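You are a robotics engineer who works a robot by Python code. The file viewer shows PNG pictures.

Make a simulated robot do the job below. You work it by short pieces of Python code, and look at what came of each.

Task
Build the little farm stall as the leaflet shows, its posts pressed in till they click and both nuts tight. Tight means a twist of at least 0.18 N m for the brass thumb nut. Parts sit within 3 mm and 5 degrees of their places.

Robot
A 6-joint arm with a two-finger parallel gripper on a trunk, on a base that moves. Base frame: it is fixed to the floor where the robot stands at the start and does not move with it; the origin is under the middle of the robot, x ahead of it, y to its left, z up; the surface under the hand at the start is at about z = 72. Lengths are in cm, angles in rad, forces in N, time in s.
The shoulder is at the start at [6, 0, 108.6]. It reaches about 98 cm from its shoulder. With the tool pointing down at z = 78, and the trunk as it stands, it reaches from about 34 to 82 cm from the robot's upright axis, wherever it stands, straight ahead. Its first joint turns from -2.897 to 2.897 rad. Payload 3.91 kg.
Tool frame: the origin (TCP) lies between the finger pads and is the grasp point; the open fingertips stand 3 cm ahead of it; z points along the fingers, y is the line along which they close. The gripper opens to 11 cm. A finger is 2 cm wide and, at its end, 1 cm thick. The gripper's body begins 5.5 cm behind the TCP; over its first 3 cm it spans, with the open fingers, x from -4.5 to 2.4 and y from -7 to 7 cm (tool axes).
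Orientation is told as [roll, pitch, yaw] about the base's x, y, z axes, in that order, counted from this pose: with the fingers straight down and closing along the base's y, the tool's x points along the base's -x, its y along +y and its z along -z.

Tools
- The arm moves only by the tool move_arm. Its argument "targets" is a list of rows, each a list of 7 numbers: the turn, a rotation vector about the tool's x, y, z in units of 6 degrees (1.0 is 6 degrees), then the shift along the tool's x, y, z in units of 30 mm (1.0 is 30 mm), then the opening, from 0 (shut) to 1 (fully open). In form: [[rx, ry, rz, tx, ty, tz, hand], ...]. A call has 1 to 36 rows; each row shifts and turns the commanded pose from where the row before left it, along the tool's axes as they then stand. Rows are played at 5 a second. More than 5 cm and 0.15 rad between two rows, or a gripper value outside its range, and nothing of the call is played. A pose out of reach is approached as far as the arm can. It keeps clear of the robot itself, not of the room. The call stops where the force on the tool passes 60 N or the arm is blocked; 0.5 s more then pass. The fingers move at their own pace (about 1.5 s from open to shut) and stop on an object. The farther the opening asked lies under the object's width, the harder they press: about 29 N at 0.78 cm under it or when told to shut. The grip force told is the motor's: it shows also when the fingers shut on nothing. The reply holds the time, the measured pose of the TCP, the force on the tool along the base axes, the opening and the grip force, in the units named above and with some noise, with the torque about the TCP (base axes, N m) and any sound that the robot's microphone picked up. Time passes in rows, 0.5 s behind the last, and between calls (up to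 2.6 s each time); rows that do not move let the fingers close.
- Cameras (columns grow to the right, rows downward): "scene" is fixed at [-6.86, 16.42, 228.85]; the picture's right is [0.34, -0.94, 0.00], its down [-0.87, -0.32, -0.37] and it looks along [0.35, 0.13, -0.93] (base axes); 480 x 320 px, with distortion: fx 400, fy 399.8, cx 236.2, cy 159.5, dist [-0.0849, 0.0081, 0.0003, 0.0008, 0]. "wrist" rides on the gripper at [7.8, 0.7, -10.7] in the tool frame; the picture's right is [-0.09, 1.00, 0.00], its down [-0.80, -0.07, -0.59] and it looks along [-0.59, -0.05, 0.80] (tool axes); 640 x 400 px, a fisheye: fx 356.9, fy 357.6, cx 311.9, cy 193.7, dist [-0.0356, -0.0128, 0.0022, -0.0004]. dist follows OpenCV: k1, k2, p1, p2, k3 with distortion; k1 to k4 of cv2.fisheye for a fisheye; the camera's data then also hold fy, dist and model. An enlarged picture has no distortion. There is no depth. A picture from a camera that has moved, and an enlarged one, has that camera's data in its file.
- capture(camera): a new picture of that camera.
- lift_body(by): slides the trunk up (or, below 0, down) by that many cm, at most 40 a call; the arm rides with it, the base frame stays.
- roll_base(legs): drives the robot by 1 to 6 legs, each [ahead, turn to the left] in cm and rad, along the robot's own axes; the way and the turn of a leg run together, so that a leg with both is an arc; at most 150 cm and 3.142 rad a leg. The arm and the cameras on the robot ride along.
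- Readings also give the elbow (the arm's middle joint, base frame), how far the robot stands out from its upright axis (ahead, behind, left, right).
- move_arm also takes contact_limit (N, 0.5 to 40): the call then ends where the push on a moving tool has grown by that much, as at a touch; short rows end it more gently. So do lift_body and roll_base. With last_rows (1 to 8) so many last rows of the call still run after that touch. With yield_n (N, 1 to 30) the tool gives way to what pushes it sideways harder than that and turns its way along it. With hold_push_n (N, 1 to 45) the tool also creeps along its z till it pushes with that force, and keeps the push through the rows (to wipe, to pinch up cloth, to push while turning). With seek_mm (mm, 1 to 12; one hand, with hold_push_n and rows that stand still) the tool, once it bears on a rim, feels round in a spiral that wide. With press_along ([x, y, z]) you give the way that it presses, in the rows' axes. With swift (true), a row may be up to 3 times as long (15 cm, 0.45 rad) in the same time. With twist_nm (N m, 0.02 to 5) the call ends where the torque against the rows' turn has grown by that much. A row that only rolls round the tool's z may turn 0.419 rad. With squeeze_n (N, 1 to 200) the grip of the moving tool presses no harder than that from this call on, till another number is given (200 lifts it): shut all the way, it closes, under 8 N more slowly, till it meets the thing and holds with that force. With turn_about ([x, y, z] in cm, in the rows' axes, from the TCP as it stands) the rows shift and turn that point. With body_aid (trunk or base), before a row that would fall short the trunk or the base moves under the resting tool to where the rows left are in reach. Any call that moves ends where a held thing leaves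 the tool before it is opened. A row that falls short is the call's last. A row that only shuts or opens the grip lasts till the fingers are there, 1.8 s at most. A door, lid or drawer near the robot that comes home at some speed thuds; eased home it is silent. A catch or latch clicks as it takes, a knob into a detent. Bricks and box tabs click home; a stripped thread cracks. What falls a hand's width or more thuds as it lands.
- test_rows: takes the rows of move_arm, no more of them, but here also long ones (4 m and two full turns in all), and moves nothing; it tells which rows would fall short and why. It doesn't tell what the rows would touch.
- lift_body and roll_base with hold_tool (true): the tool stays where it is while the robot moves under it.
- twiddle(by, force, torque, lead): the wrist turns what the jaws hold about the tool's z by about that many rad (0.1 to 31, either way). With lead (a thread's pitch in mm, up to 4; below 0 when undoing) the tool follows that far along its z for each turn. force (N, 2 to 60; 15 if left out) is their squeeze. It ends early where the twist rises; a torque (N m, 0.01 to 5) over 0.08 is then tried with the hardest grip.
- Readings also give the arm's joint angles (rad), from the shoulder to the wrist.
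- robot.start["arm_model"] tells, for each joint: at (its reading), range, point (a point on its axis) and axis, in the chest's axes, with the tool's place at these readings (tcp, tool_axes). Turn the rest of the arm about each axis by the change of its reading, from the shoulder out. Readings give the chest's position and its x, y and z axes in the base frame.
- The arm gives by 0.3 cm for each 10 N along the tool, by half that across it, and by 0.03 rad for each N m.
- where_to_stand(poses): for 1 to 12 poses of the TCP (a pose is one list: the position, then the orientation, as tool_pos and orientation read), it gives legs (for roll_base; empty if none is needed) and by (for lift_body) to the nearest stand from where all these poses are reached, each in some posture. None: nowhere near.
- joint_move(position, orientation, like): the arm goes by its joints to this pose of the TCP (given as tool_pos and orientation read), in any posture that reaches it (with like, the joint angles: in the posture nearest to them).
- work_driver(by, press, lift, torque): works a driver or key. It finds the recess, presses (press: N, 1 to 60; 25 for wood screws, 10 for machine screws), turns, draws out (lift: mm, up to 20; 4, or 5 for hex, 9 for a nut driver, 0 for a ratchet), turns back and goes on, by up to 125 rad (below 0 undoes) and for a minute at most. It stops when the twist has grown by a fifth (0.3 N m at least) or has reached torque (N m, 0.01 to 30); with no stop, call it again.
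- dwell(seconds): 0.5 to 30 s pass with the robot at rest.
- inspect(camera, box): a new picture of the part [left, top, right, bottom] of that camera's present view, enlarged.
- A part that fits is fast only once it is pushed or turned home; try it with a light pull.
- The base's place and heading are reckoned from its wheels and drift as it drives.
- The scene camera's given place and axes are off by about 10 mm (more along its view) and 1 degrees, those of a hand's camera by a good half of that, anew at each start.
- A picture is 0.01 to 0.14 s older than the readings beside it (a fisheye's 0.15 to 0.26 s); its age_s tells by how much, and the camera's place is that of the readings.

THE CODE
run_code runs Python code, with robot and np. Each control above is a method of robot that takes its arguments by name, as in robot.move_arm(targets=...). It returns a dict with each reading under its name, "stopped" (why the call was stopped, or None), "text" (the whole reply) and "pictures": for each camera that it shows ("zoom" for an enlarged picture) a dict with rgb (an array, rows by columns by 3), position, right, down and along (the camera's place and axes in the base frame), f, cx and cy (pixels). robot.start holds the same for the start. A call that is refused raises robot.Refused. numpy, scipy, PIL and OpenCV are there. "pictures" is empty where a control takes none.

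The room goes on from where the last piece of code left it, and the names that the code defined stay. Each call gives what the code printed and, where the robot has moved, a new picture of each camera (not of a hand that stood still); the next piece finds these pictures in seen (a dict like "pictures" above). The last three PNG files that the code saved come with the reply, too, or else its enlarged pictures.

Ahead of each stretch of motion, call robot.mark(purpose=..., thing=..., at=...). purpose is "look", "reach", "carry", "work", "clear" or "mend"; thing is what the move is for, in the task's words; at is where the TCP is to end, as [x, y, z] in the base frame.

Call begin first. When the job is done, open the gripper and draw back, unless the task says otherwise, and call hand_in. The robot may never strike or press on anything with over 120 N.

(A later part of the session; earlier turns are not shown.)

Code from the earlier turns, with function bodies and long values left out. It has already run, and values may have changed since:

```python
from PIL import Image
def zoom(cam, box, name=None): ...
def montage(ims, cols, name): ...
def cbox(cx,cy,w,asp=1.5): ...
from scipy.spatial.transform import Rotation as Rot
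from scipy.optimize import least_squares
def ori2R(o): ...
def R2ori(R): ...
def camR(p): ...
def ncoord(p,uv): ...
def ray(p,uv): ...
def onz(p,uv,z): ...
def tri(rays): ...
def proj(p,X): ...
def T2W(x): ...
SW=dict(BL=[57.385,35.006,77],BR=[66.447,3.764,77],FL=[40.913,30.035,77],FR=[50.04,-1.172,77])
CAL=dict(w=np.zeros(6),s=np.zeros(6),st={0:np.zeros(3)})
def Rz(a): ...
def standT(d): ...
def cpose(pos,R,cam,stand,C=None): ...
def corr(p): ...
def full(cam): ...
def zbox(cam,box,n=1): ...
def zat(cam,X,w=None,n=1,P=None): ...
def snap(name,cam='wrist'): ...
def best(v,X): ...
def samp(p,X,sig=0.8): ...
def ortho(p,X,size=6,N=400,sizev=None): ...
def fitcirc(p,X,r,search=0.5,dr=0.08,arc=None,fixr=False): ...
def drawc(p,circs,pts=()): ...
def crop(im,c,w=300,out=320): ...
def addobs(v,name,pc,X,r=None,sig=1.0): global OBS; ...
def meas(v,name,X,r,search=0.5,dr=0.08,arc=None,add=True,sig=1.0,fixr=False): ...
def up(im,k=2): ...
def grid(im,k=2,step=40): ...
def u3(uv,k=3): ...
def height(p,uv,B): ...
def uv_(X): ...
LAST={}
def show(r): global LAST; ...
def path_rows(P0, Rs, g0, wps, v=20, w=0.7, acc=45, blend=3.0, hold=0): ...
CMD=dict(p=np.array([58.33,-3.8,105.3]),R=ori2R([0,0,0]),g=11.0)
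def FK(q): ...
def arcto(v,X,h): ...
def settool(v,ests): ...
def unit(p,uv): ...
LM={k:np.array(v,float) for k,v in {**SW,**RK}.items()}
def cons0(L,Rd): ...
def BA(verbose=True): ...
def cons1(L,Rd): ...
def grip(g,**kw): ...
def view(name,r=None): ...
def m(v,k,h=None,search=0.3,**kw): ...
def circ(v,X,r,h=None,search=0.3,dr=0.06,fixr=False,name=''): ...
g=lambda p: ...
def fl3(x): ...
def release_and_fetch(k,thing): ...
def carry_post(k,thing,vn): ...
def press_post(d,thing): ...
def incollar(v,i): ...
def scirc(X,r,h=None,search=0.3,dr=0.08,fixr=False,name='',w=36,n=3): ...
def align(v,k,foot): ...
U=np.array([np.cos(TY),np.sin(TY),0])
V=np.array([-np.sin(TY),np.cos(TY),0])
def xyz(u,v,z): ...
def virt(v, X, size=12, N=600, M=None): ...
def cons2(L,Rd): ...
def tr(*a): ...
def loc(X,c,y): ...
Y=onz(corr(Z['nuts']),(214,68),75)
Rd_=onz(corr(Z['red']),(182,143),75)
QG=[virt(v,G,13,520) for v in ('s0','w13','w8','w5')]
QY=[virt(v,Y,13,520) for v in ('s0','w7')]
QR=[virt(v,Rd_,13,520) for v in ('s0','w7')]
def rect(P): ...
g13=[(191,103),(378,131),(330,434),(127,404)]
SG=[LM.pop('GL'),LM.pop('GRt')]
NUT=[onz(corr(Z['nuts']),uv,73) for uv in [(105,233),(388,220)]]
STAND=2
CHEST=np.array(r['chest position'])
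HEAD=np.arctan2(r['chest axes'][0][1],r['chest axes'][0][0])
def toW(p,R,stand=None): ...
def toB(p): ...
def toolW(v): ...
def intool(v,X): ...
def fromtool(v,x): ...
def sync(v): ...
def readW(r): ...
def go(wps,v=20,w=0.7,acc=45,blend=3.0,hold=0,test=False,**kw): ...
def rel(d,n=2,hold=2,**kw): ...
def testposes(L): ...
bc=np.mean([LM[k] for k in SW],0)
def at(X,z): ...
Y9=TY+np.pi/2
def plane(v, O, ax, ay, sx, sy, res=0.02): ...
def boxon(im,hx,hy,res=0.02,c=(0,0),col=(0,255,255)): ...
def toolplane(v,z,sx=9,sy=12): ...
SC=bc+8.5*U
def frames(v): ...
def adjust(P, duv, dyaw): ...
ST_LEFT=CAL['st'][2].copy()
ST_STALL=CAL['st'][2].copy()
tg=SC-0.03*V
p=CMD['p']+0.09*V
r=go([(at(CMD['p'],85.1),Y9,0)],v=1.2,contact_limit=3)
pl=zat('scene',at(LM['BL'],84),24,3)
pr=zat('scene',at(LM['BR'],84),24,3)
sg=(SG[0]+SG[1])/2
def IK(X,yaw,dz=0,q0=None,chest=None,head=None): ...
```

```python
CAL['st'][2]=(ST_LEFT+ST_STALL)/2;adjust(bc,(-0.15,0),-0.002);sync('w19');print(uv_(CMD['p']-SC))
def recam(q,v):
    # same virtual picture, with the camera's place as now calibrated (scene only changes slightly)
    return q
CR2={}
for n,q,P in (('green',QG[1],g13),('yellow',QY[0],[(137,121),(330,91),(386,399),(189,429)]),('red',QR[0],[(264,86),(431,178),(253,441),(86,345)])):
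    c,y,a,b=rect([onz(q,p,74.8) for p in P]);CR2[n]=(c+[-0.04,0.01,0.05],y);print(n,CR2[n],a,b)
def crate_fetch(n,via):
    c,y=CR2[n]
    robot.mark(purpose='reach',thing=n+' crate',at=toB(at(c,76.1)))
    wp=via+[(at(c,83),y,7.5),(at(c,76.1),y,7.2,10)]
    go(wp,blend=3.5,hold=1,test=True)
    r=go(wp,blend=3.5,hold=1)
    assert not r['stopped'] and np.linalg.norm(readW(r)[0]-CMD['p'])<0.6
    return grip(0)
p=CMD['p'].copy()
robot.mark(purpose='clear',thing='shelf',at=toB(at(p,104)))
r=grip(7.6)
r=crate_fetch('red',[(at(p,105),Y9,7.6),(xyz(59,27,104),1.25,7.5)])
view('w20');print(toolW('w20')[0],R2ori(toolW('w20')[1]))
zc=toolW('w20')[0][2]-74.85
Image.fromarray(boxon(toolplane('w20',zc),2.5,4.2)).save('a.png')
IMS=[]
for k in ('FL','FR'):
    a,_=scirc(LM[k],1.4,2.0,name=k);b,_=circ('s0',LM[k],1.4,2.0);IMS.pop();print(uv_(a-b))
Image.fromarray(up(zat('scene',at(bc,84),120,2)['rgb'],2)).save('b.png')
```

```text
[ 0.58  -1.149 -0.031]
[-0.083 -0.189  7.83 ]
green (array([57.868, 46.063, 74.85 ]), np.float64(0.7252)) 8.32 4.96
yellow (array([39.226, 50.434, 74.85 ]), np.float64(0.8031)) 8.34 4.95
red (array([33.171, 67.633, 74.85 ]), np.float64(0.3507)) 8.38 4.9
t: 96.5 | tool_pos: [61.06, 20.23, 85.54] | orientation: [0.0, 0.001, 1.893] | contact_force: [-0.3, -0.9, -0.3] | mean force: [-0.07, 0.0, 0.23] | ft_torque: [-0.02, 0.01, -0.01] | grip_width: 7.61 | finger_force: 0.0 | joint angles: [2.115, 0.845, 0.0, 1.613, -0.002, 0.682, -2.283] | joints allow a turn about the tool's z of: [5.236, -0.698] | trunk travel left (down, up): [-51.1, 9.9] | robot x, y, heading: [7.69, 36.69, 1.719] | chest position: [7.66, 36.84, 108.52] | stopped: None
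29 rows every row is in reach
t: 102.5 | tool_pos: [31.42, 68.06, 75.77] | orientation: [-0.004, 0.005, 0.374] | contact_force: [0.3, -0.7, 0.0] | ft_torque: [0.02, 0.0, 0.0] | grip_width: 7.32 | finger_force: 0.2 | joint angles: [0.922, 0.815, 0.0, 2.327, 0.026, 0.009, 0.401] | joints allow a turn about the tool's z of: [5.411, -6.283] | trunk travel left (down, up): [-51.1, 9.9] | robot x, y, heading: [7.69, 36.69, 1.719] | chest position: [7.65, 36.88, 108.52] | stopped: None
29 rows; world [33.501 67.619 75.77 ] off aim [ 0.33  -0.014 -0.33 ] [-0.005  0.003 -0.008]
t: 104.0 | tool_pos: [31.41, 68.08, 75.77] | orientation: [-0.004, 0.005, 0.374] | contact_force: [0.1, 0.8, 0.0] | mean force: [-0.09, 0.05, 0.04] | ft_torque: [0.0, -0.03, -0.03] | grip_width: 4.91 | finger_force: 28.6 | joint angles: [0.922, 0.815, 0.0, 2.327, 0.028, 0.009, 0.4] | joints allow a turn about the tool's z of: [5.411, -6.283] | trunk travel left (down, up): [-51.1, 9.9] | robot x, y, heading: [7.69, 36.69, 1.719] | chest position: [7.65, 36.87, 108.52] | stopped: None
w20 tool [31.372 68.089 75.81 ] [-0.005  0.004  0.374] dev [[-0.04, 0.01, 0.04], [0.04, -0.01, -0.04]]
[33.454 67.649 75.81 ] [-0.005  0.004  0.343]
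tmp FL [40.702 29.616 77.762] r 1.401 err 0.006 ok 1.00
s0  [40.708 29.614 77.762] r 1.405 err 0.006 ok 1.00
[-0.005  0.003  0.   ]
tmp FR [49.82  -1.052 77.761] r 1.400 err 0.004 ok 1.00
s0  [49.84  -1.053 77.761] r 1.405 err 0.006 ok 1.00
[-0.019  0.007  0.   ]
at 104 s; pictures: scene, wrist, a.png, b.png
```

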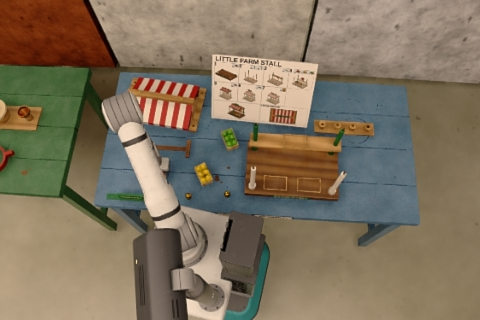

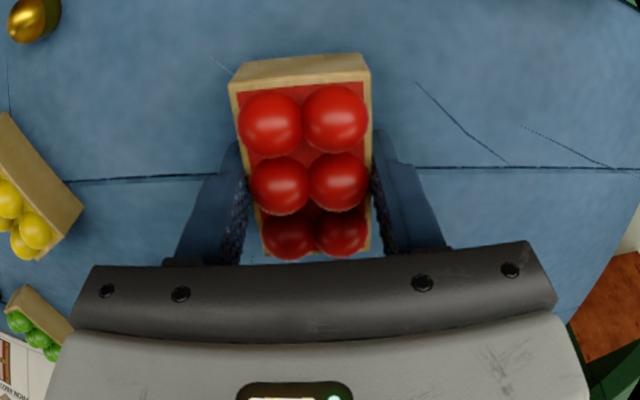

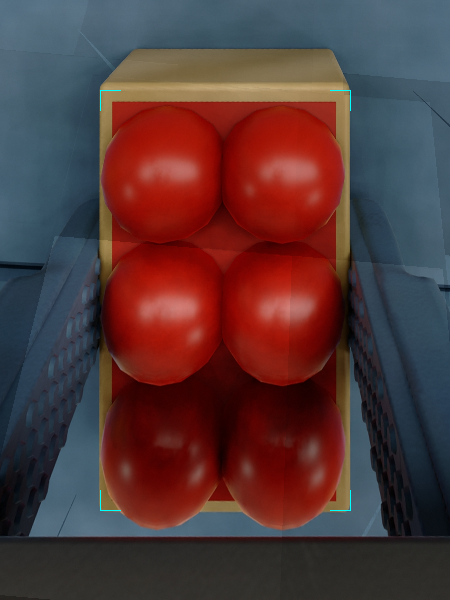

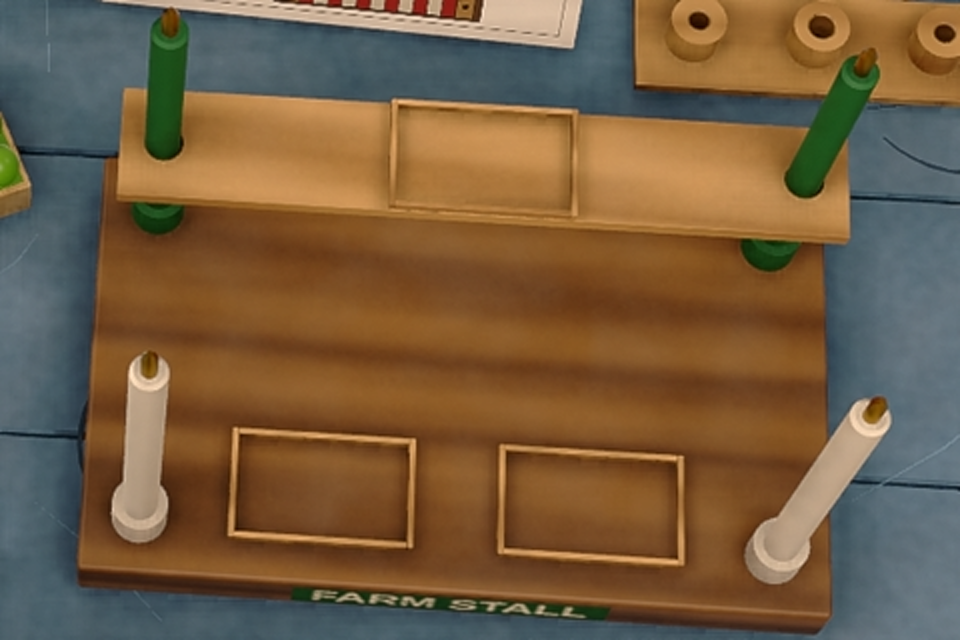

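```python
snap('s1','scene');IMS=[];PT={}
for k in SW:
    PT[k],_=circ('s1',at(LM[k],96.56),0.9,2.3,name='top'+k);print(uv_(PT[k]-LM[k]))
def shelfframe(v): return boxon(boxon(plane(v,at(SC,84.6),-V,-U,12,8),4.65,2.95),4.35,2.65)
i0=shelfframe('s1');montage(IMS,4,'c.png')
zb=3.76
p=CMD['p'].copy();tg=SC-0.06*V
robot.mark(purpose='carry',thing='red crate',at=toB(at(tg,84.1+zb)))
wp=[(at(p,83),.35,0,12),(xyz(58,28,105),1.4,0),(at(tg,105),Y9,0),(at(tg,84.6+zb+1.0),Y9,0,14)]
go(wp,blend=[3,4,7],hold=3,test=True)
r=go(wp,blend=[3,4,7],hold=3)
view('w21');print(uv_(toolW('w21')[0]-tg),R2ori(toolW('w21')[1]))
montage([i0,shelfframe('w21')],2,'a.png');Image.fromarray(frames('w21')).save('b.png')
```

```text
s1 topBL [56.995 34.473 96.56 ] r 0.896 err 0.006 ok 1.00
[-0.005  0.011 18.8  ]
s1 topBR [66.112  3.82  96.56 ] r 0.892 err 0.006 ok 1.00
[-0.016  0.026 18.799]
s1 topFL [40.711 29.627 96.56 ] r 0.903 err 0.005 ok 1.00
[ 0.01   0.011 18.798]
s1 topFR [49.841 -1.043 96.56 ] r 0.901 err 0.005 ok 1.00
[ 0.012  0.004 18.799]
30 rows every row is in reach
t: 110.1 | tool_pos: [60.8, 20.47, 89.15] | orientation: [0.002, 0.004, 1.884] | contact_force: [0.4, -0.1, -0.6] | mean force: [0.46, 0.11, -0.54] | ft_torque: [0.04, -0.03, 0.02] | grip_width: 4.91 | finger_force: 28.6 | joint angles: [2.11, 0.778, 0.0, 1.62, -0.007, 0.742, -2.264] | joints allow a turn about the tool's z of: [5.236, -0.698] | trunk travel left (down, up): [-51.1, 9.9] | robot x, y, heading: [7.69, 36.69, 1.719] | chest position: [7.66, 36.84, 108.52] | stopped: None
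30 rows; world [61.391 19.141 89.15 ] off aim [-0.191  0.067 -0.21 ] [-0.004  0.001 -0.007]
w21 tool [60.824 20.439 89.159] [0.004 0.003 1.885] dev [[0.02, -0.03, 0.01], [-0.02, 0.03, -0.01]]
[-0.151  0.082 11.398] [0.004 0.003 1.854]
at 110 s; pictures: scene, wrist, c.png, a.png, b.png
```

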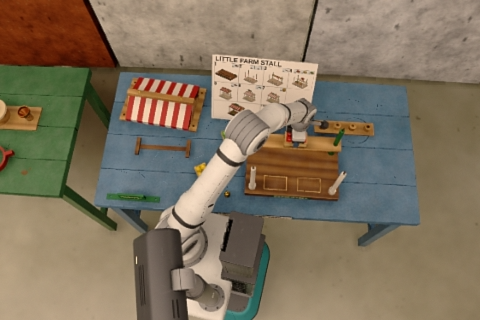

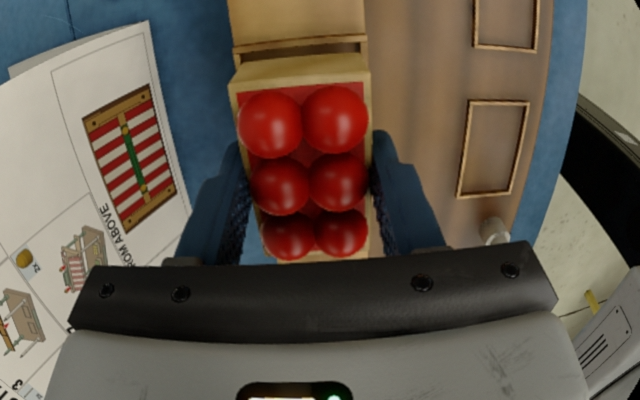

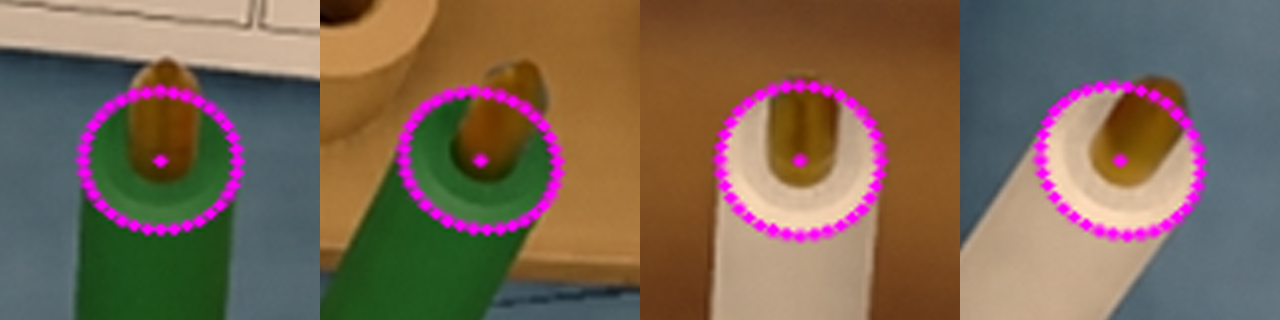

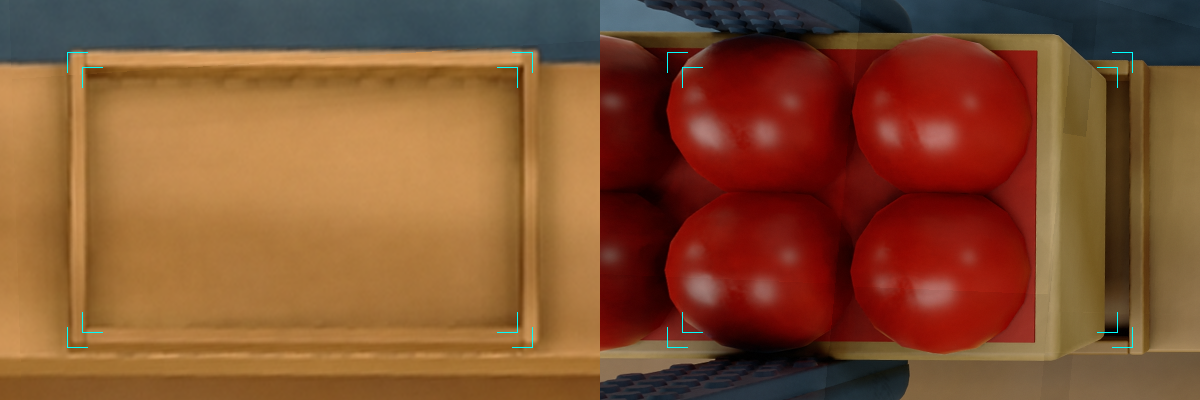

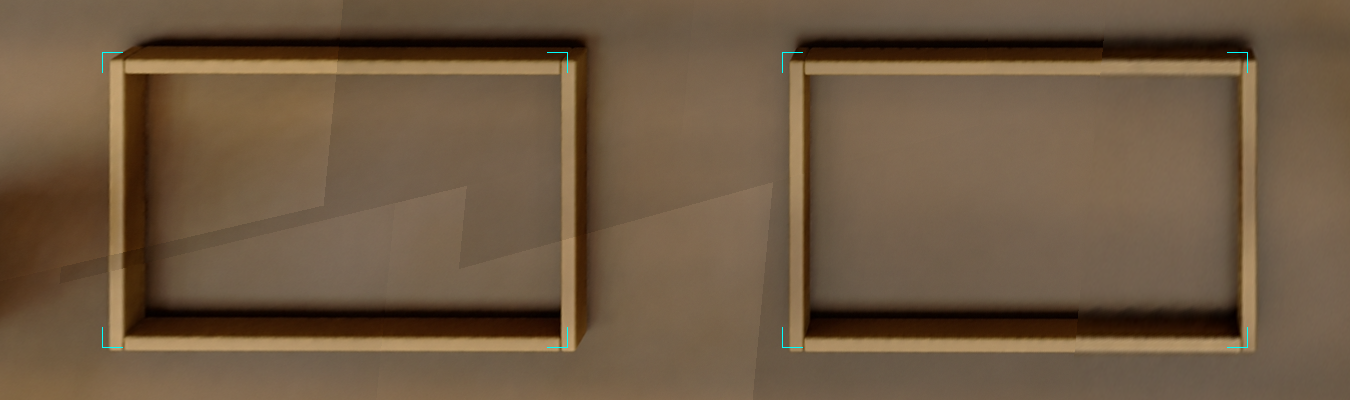

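```python
def setdown(vn,duv,yaw,zend,lim=3,first=0.45):
    sync(vn);p=CMD['p'].copy();e=p+duv[0]*U+duv[1]*V
    r=go([(at(e,p[2]-first),yaw,0),(at(e,zend-0.45),yaw,0)],v=1.6,blend=0.1,contact_limit=lim);print('expected z',zend);return r
r=setdown('w21',(0,-0.25),Y9,84.1+zb)
view('w22');print(uv_(toolW('w22')[0]-tg),R2ori(toolW('w22')[1]))
t,R=toolW('w22')
def seat(v,zb):
    return boxon(boxon(toolplane(v,zb-0.5),2.95,4.65),2.65,4.35)
Image.fromarray(up(seat('w22',zb)[:250],2)).save('a.png')
Image.fromarray(up(zat('scene',at(SC,85),40,2)['rgb'],2)).save('b.png')
```

```text
t: 111.5 | tool_pos: [60.99, 20.19, 88.63] | orientation: [0.003, 0.004, 1.89] | contact_force: [-0.2, -0.6, -1.2] | ft_torque: [0.01, 0.01, -0.01] | grip_width: 4.91 | finger_force: 28.7 | joint angles: [2.114, 0.792, 0.0, 1.611, -0.007, 0.738, -2.276] | joints allow a turn about the tool's z of: [5.236, -0.698] | trunk travel left (down, up): [-51.1, 9.9] | robot x, y, heading: [7.69, 36.69, 1.719] | chest position: [7.65, 36.84, 108.51] | stopped in row 5: the force on the tool changed by as much as was asked; the commanded pose now lies on the row's line, as far along as the tool got | stopped: stopped in row 5: the force on the tool changed by as much as was asked; the commanded pose now lies on the row's line, as far along as the tool got
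6 rows; world [61.573 18.855 88.63 ] off aim [ 0.087 -0.014  1.22 ] [-0.005  0.002 -0.001]
expected z 87.86
w22 tool [61.006 20.244 88.63 ] [0.003 0.002 1.893] dev [[0.02, 0.05, -0.0], [-0.02, -0.05, 0.0]]
[-0.039 -0.161 10.869] [0.003 0.002 1.862]
at 112 s; pictures: scene, wrist, a.png, b.png
```

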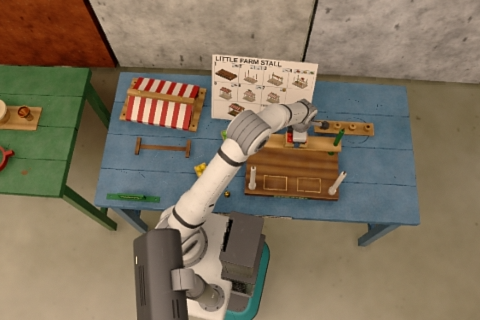

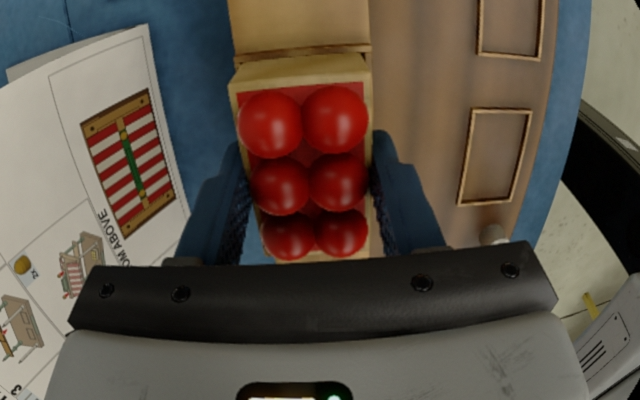

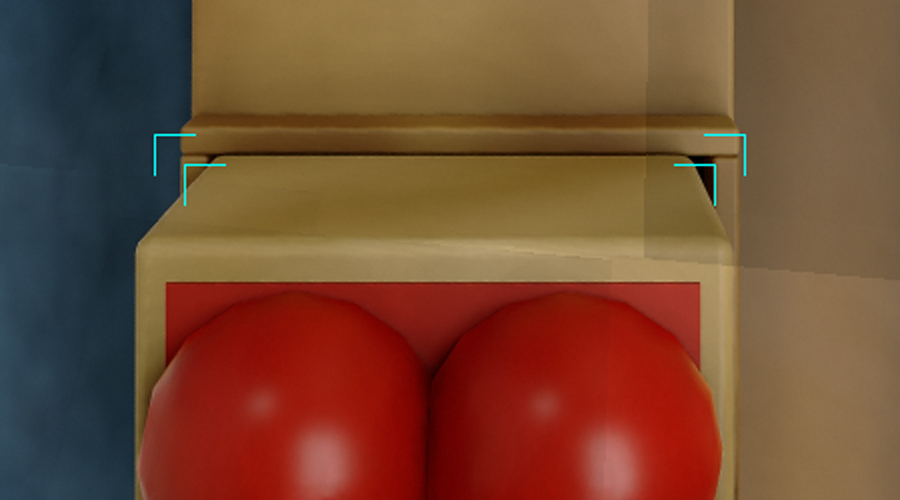

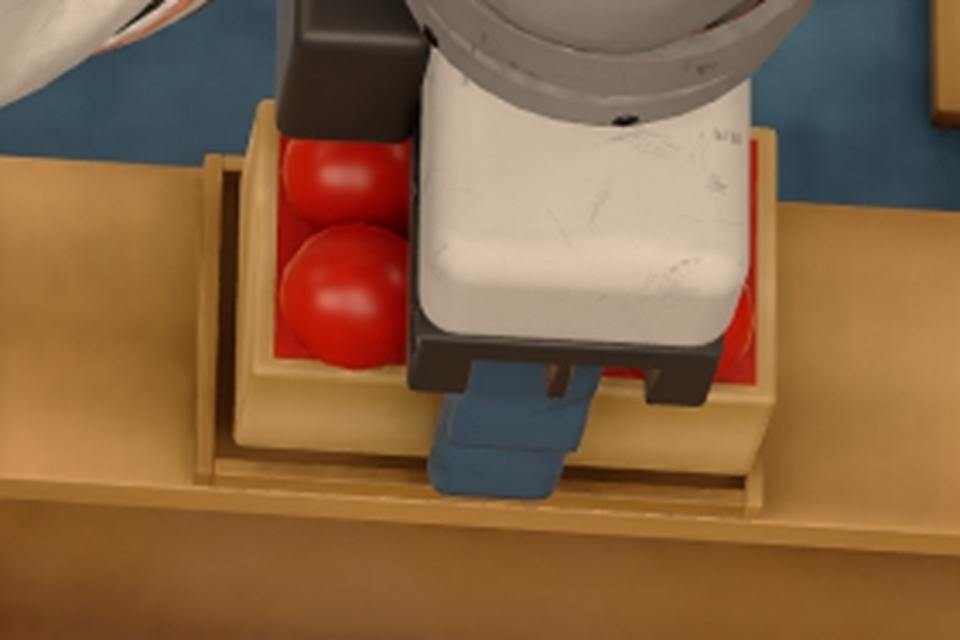

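```python
zf=toolW('w22')[0][2]-84.6
a=boxon(boxon(toolplane('w22',zf),2.95,4.65),2.65,4.35)[:200];b=boxon(toolplane('w22',zb),2.5,4.2)[:200];c=boxon(toolplane('w22',0.96),2.5,4.2)
Image.fromarray(up(np.vstack([a,b,c]),2)).save('a.png')
ps=zat('scene',at(SC,85),40,3)
a=boxon(boxon(plane([ps],at(SC,84.6),-V,-U,12,8),4.65,2.95),4.35,2.65);b=boxon(plane([ps],at(SC,88.63-zb),-V,-U,12,8),4.2,2.5);c=boxon(plane([ps],at(SC,88.63-.96),-V,-U,12,8),4.2,2.5)
Image.fromarray(up(np.vstack([a,b,c]),1.5)).save('b.png');Image.fromarray(frames('w22')).save('c.png')
```

```text
at 112 s; pictures: a.png, b.png, c.png
```

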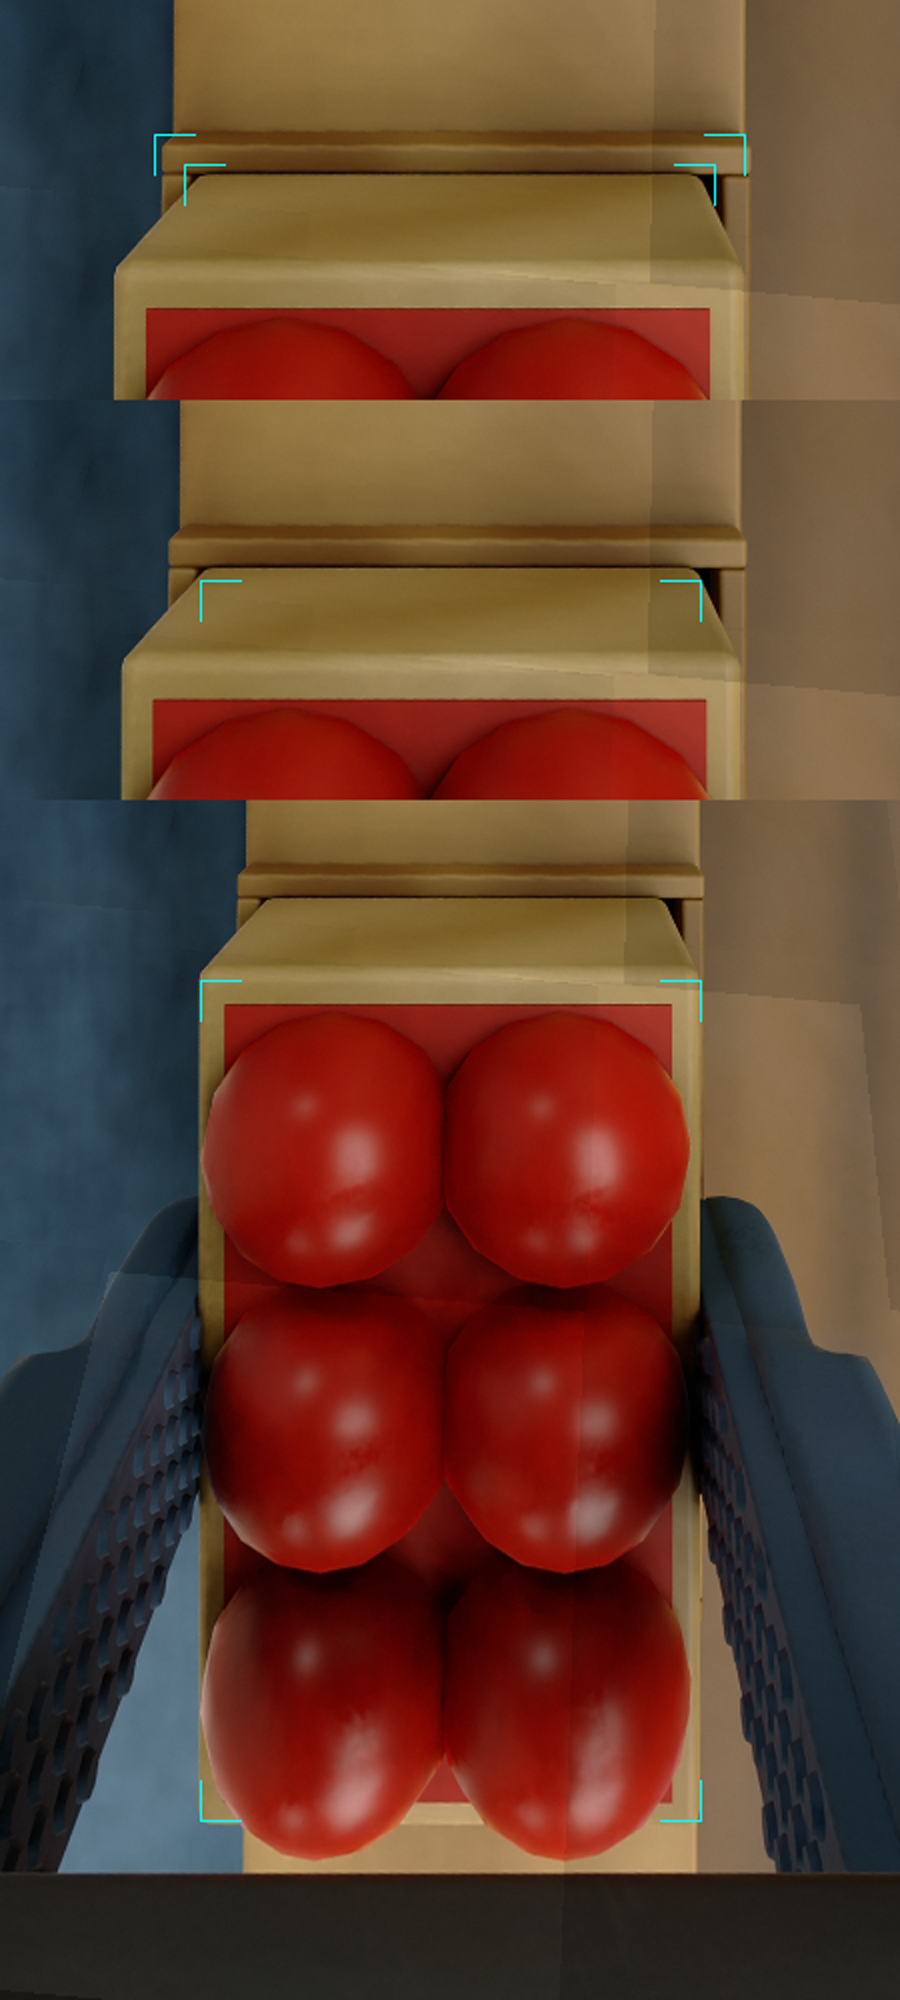

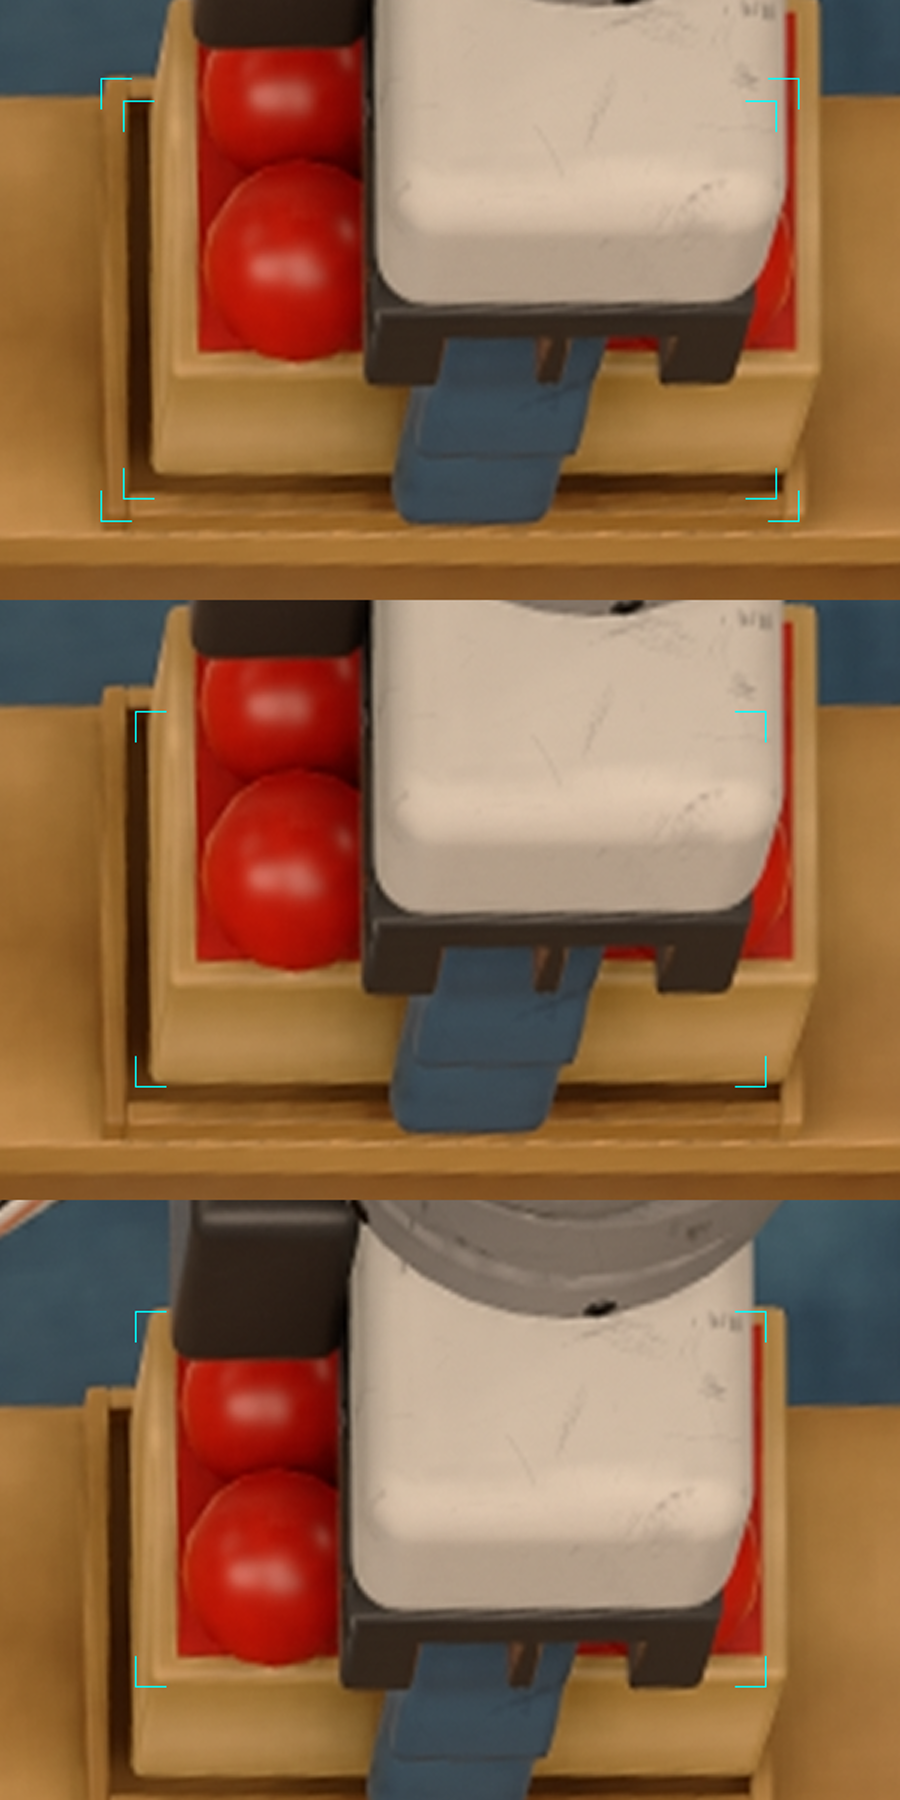

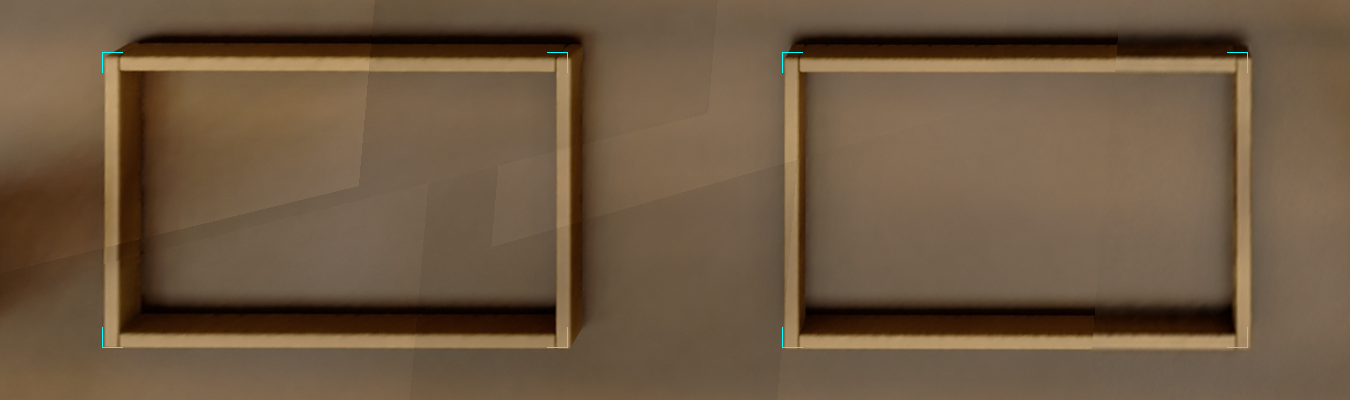

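```python
sync('w22');p=CMD['p'].copy();e=p+0.14*V-0.06*U;yw=R2ori(CMD['R'])[2];Rk=CMD['R'].copy()
r=go([(at(e,p[2]+0.1),Rk,0,0.5),(at(e,87.6),Rk,0)],v=1.2,blend=0.02,contact_limit=3)
view('w23');print(uv_(toolW('w23')[0]-tg),R2ori(toolW('w23')[1]))
zf=toolW('w23')[0][2]-84.6
Image.fromarray(up(boxon(boxon(toolplane('w23',zf),2.95,4.65),2.65,4.35)[:200],2)).save('a.png')
Image.fromarray(up(zat('scene',at(SC,85),40,2)['rgb'],2)).save('b.png')
```

```text
t: 113.5 | tool_pos: [60.96, 20.37, 87.9] | orientation: [0.003, 0.007, 1.891] | contact_force: [-0.1, -0.7, 1.2] | ft_torque: [-0.05, -0.04, -0.05] | grip_width: 4.91 | finger_force: 28.5 | joint angles: [2.112, 0.801, 0.0, 1.616, -0.009, 0.721, -2.272] | joints allow a turn about the tool's z of: [5.236, -0.698] | trunk travel left (down, up): [-51.1, 9.9] | robot x, y, heading: [7.69, 36.69, 1.719] | chest position: [7.65, 36.84, 108.51] | stopped in row 7: the force on the tool changed by as much as was asked; the commanded pose now lies on the row's line, as far along as the tool got | stopped: stopped in row 7: the force on the tool changed by as much as was asked; the commanded pose now lies on the row's line, as far along as the tool got
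7 rows; world [61.548 19.036 87.9  ] off aim [0.055 0.01  0.3  ] [-0.005 -0.001 -0.002]
w23 tool [60.98  20.341 87.982] [0.003 0.004 1.891] dev [[0.02, -0.03, 0.08], [-0.02, 0.03, -0.08]]
[-0.034 -0.06  10.221] [0.003 0.004 1.86 ]
at 113 s; pictures: scene, wrist, a.png, b.png
```

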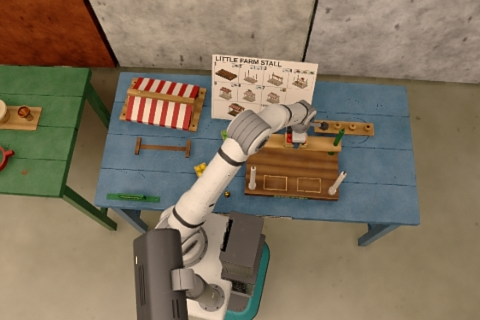

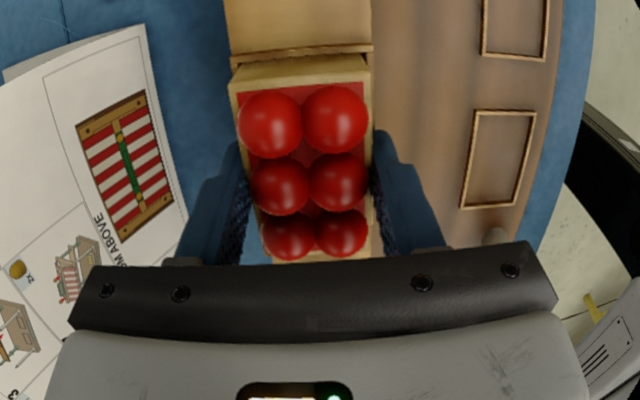

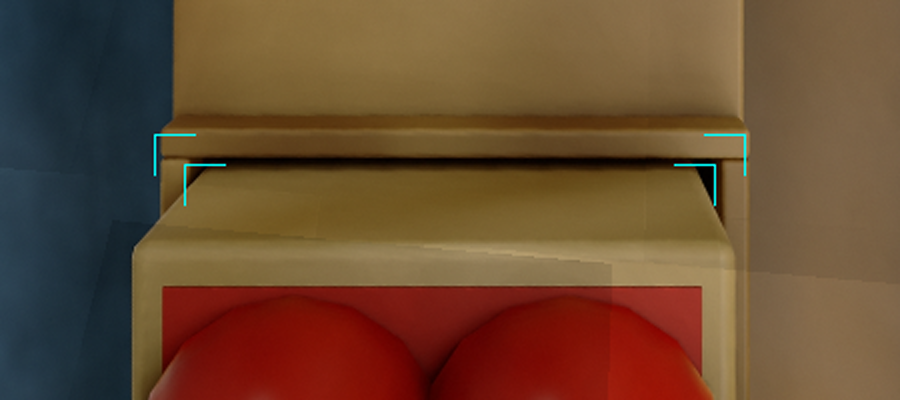

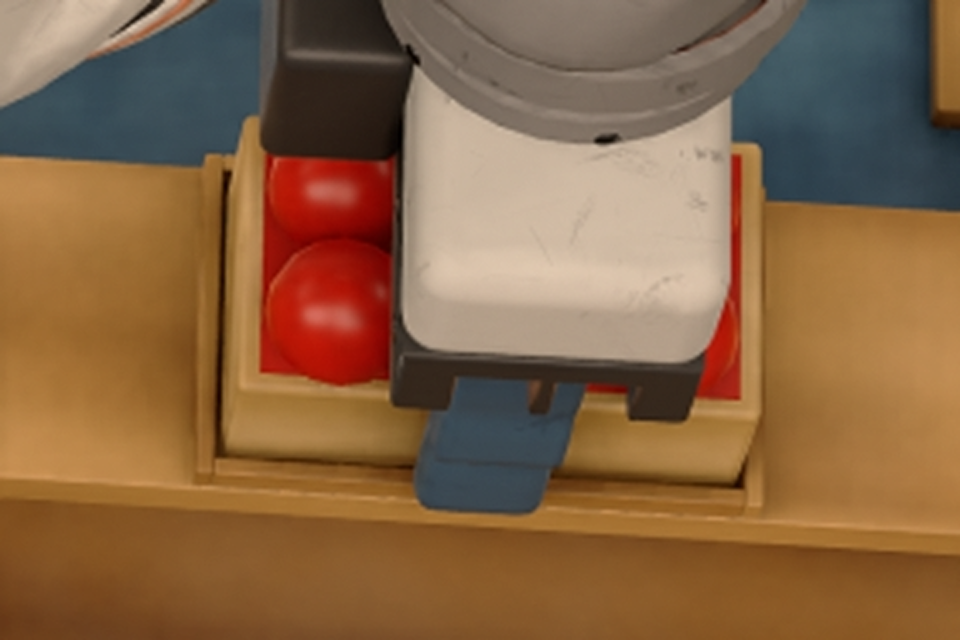

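```python
adjust(bc,(-0.07,-0.07),-0.001)
sync('w23');p=CMD['p'].copy()
robot.mark(purpose='clear',thing='red crate',at=toB(at(p,104)))
r=grip(7.0)
CMD['p']=(CMD['p']+readW(r)[0])/2
r=crate_fetch('yellow',[(at(p,105),Y9,7.2),(xyz(57,25,104),1.25,7.5)])
view('w24');print(toolW('w24')[0],R2ori(toolW('w24')[1]))
zc=toolW('w24')[0][2]-74.85
Image.fromarray(up(boxon(toolplane('w24',zc),2.5,4.2),1.5)).save('a.png')
```

```text
[ 0.625 -1.06  -0.03 ]
t: 114.2 | tool_pos: [60.97, 20.35, 87.87] | orientation: [0.003, 0.006, 1.891] | contact_force: [0.0, -0.4, 0.2] | mean force: [-0.01, -0.13, 0.29] | ft_torque: [0.0, 0.0, 0.02] | grip_width: 7.03 | finger_force: 0.0 | joint angles: [2.112, 0.801, 0.0, 1.616, -0.009, 0.721, -2.272] | joints allow a turn about the tool's z of: [5.236, -0.698] | trunk travel left (down, up): [-51.1, 9.9] | robot x, y, heading: [7.69, 36.69, 1.719] | chest position: [7.66, 36.84, 108.51] | stopped: None
25 rows every row is in reach
t: 119.5 | tool_pos: [37.57, 51.08, 77.91] | orientation: [-0.006, -0.005, 0.836] | contact_force: [0.9, -0.7, 4.3] | ft_torque: [-0.1, -0.19, -0.02] | grip_width: 7.32 | finger_force: 0.6 | joint angles: [1.459, 0.738, 0.0, 2.447, 0.054, -0.051, -0.625] | joints allow a turn about the tool's z of: [3.84, -2.618] | trunk travel left (down, up): [-51.1, 9.9] | robot x, y, heading: [7.69, 36.69, 1.719] | chest position: [7.63, 36.85, 108.51] | stops so far: 1, the hardest at 118 N | stopped in row 25: the force on the tool passed its limit at 118 N (the readings are from after the stop); the commanded pose is now the measured one | stopped: stopped in row 25: the force on the tool passed its limit at 118 N (the readings are from after the stop); the commanded pose is now the measured one
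25 rows; world [39.135 50.529 77.91 ] off aim [-0.091  0.095  1.81 ] [-0.001 -0.008  0.003]
Traceback (most recent call last):
  File "code51", line 7, in <module>
    r=crate_fetch('yellow',[(at(p,105),Y9,7.2),(xyz(57,25,104),1.25,7.5)])
  File "code46", line 15, in crate_fetch
    assert not r['stopped'] and np.linalg.norm(readW(r)[0]-CMD['p'])<0.6
           ^^^^^^^^^^^^^^^^^^^^^^^^^^^^^^^^^^^^^^^^^^^^^^^^^^^^^^^^^^^^^
AssertionError
at 120 s; hardest force stop 118 N; pictures: scene, wrist
```

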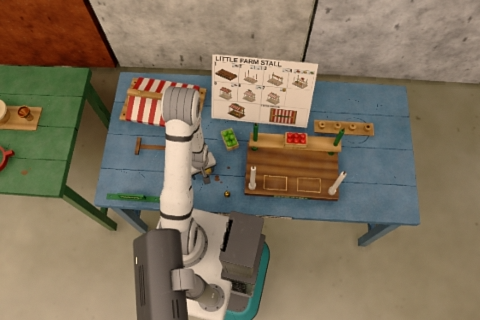

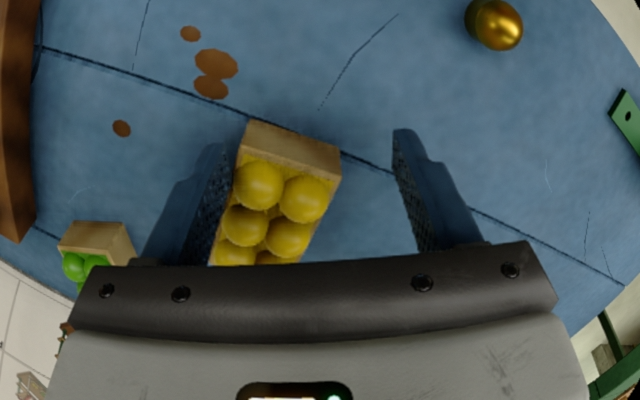

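```python
r=LAST
view('w24');print(toolW('w24')[0],R2ori(toolW('w24')[1]))
zc=toolW('w24')[0][2]-74.85
Image.fromarray(boxon(toolplane('w24',zc,16,16),2.5,4.2)).save('a.png')
ps=zat('scene',at(CR2['yellow'][0],75),54,3);Image.fromarray(up(ps['rgb'],2)).save('b.png')
Image.fromarray(up(zbox('wrist',[130,90,370,280],2)['rgb'],1.5)).save('c.png')
```

```text
w24 tool [37.579 51.111 78.021] [-0.006 -0.007  0.833] dev [[0.01, -0.1, 0.13], [-0.01, -0.03, -0.11], [-0.0, 0.13, -0.01]]
[39.145 50.56  78.021] [-0.006 -0.007  0.803]
at 120 s; pictures: a.png, b.png, c.png
```

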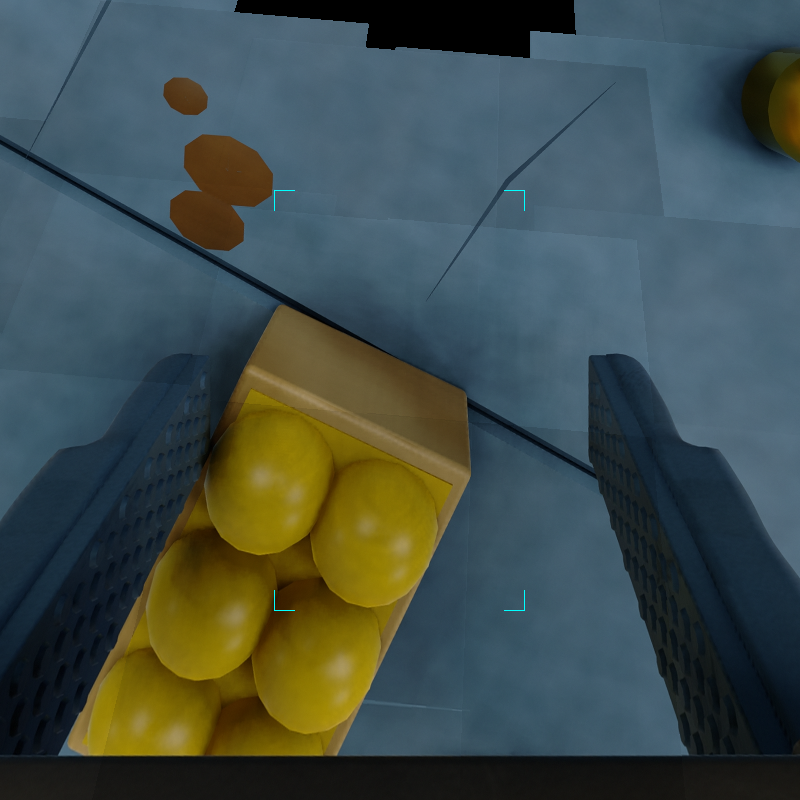

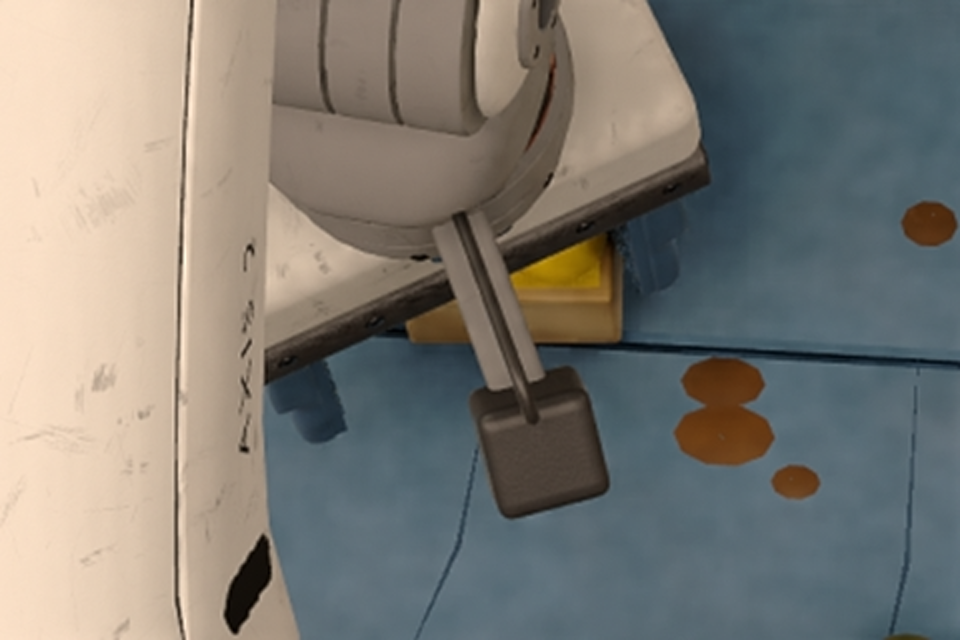

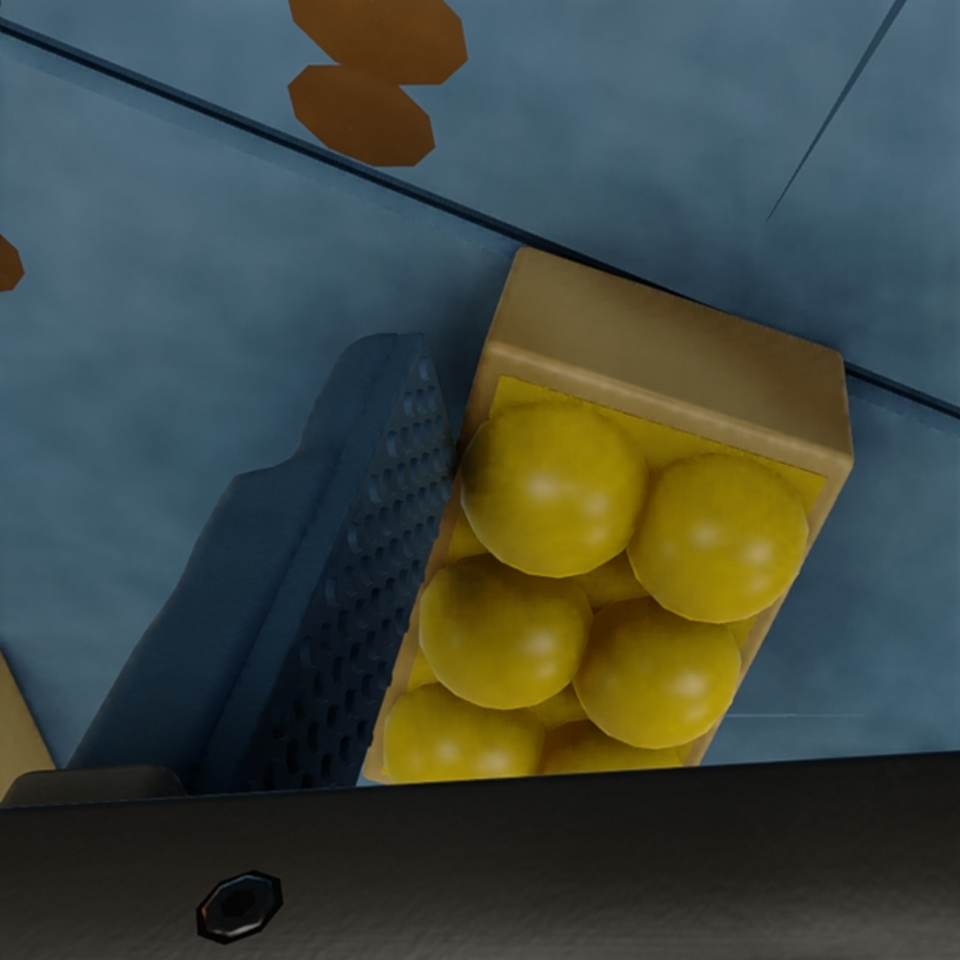

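```python
snap('s2','scene')
O=xyz(64,25,74)
ims=[plane(v,O,-V,-U,124,62,0.08) for v in ('s0','s1','s2')]
montage(ims,1,'a.png')
t,R=toolW('w24');P=[t+R[:,2]*zc+R[:,1]*(x-399.5)*.02-R[:,0]*(y-399.5)*.02 for x,y in ((246,366),(470,471),(68,748))]
a=P[2]-P[0];b=P[1]-P[0];print(np.linalg.norm(a),np.linalg.norm(b),np.arctan2(a[1],a[0]),np.arctan2(b[1],b[0])-np.pi/2);c=(P[1]+P[2])/2;print(c,uv_(c),uv_(c-CR2['yellow'][0]))
```

```text
8.428712831743649 4.947767173180247 0.366823323541167 0.3645205826760969
[43.967 51.77  74.893] [56.909 37.076 74.893] [ 4.926 -0.072  0.043]
at 120 s; pictures: none, as the robot has not moved
```

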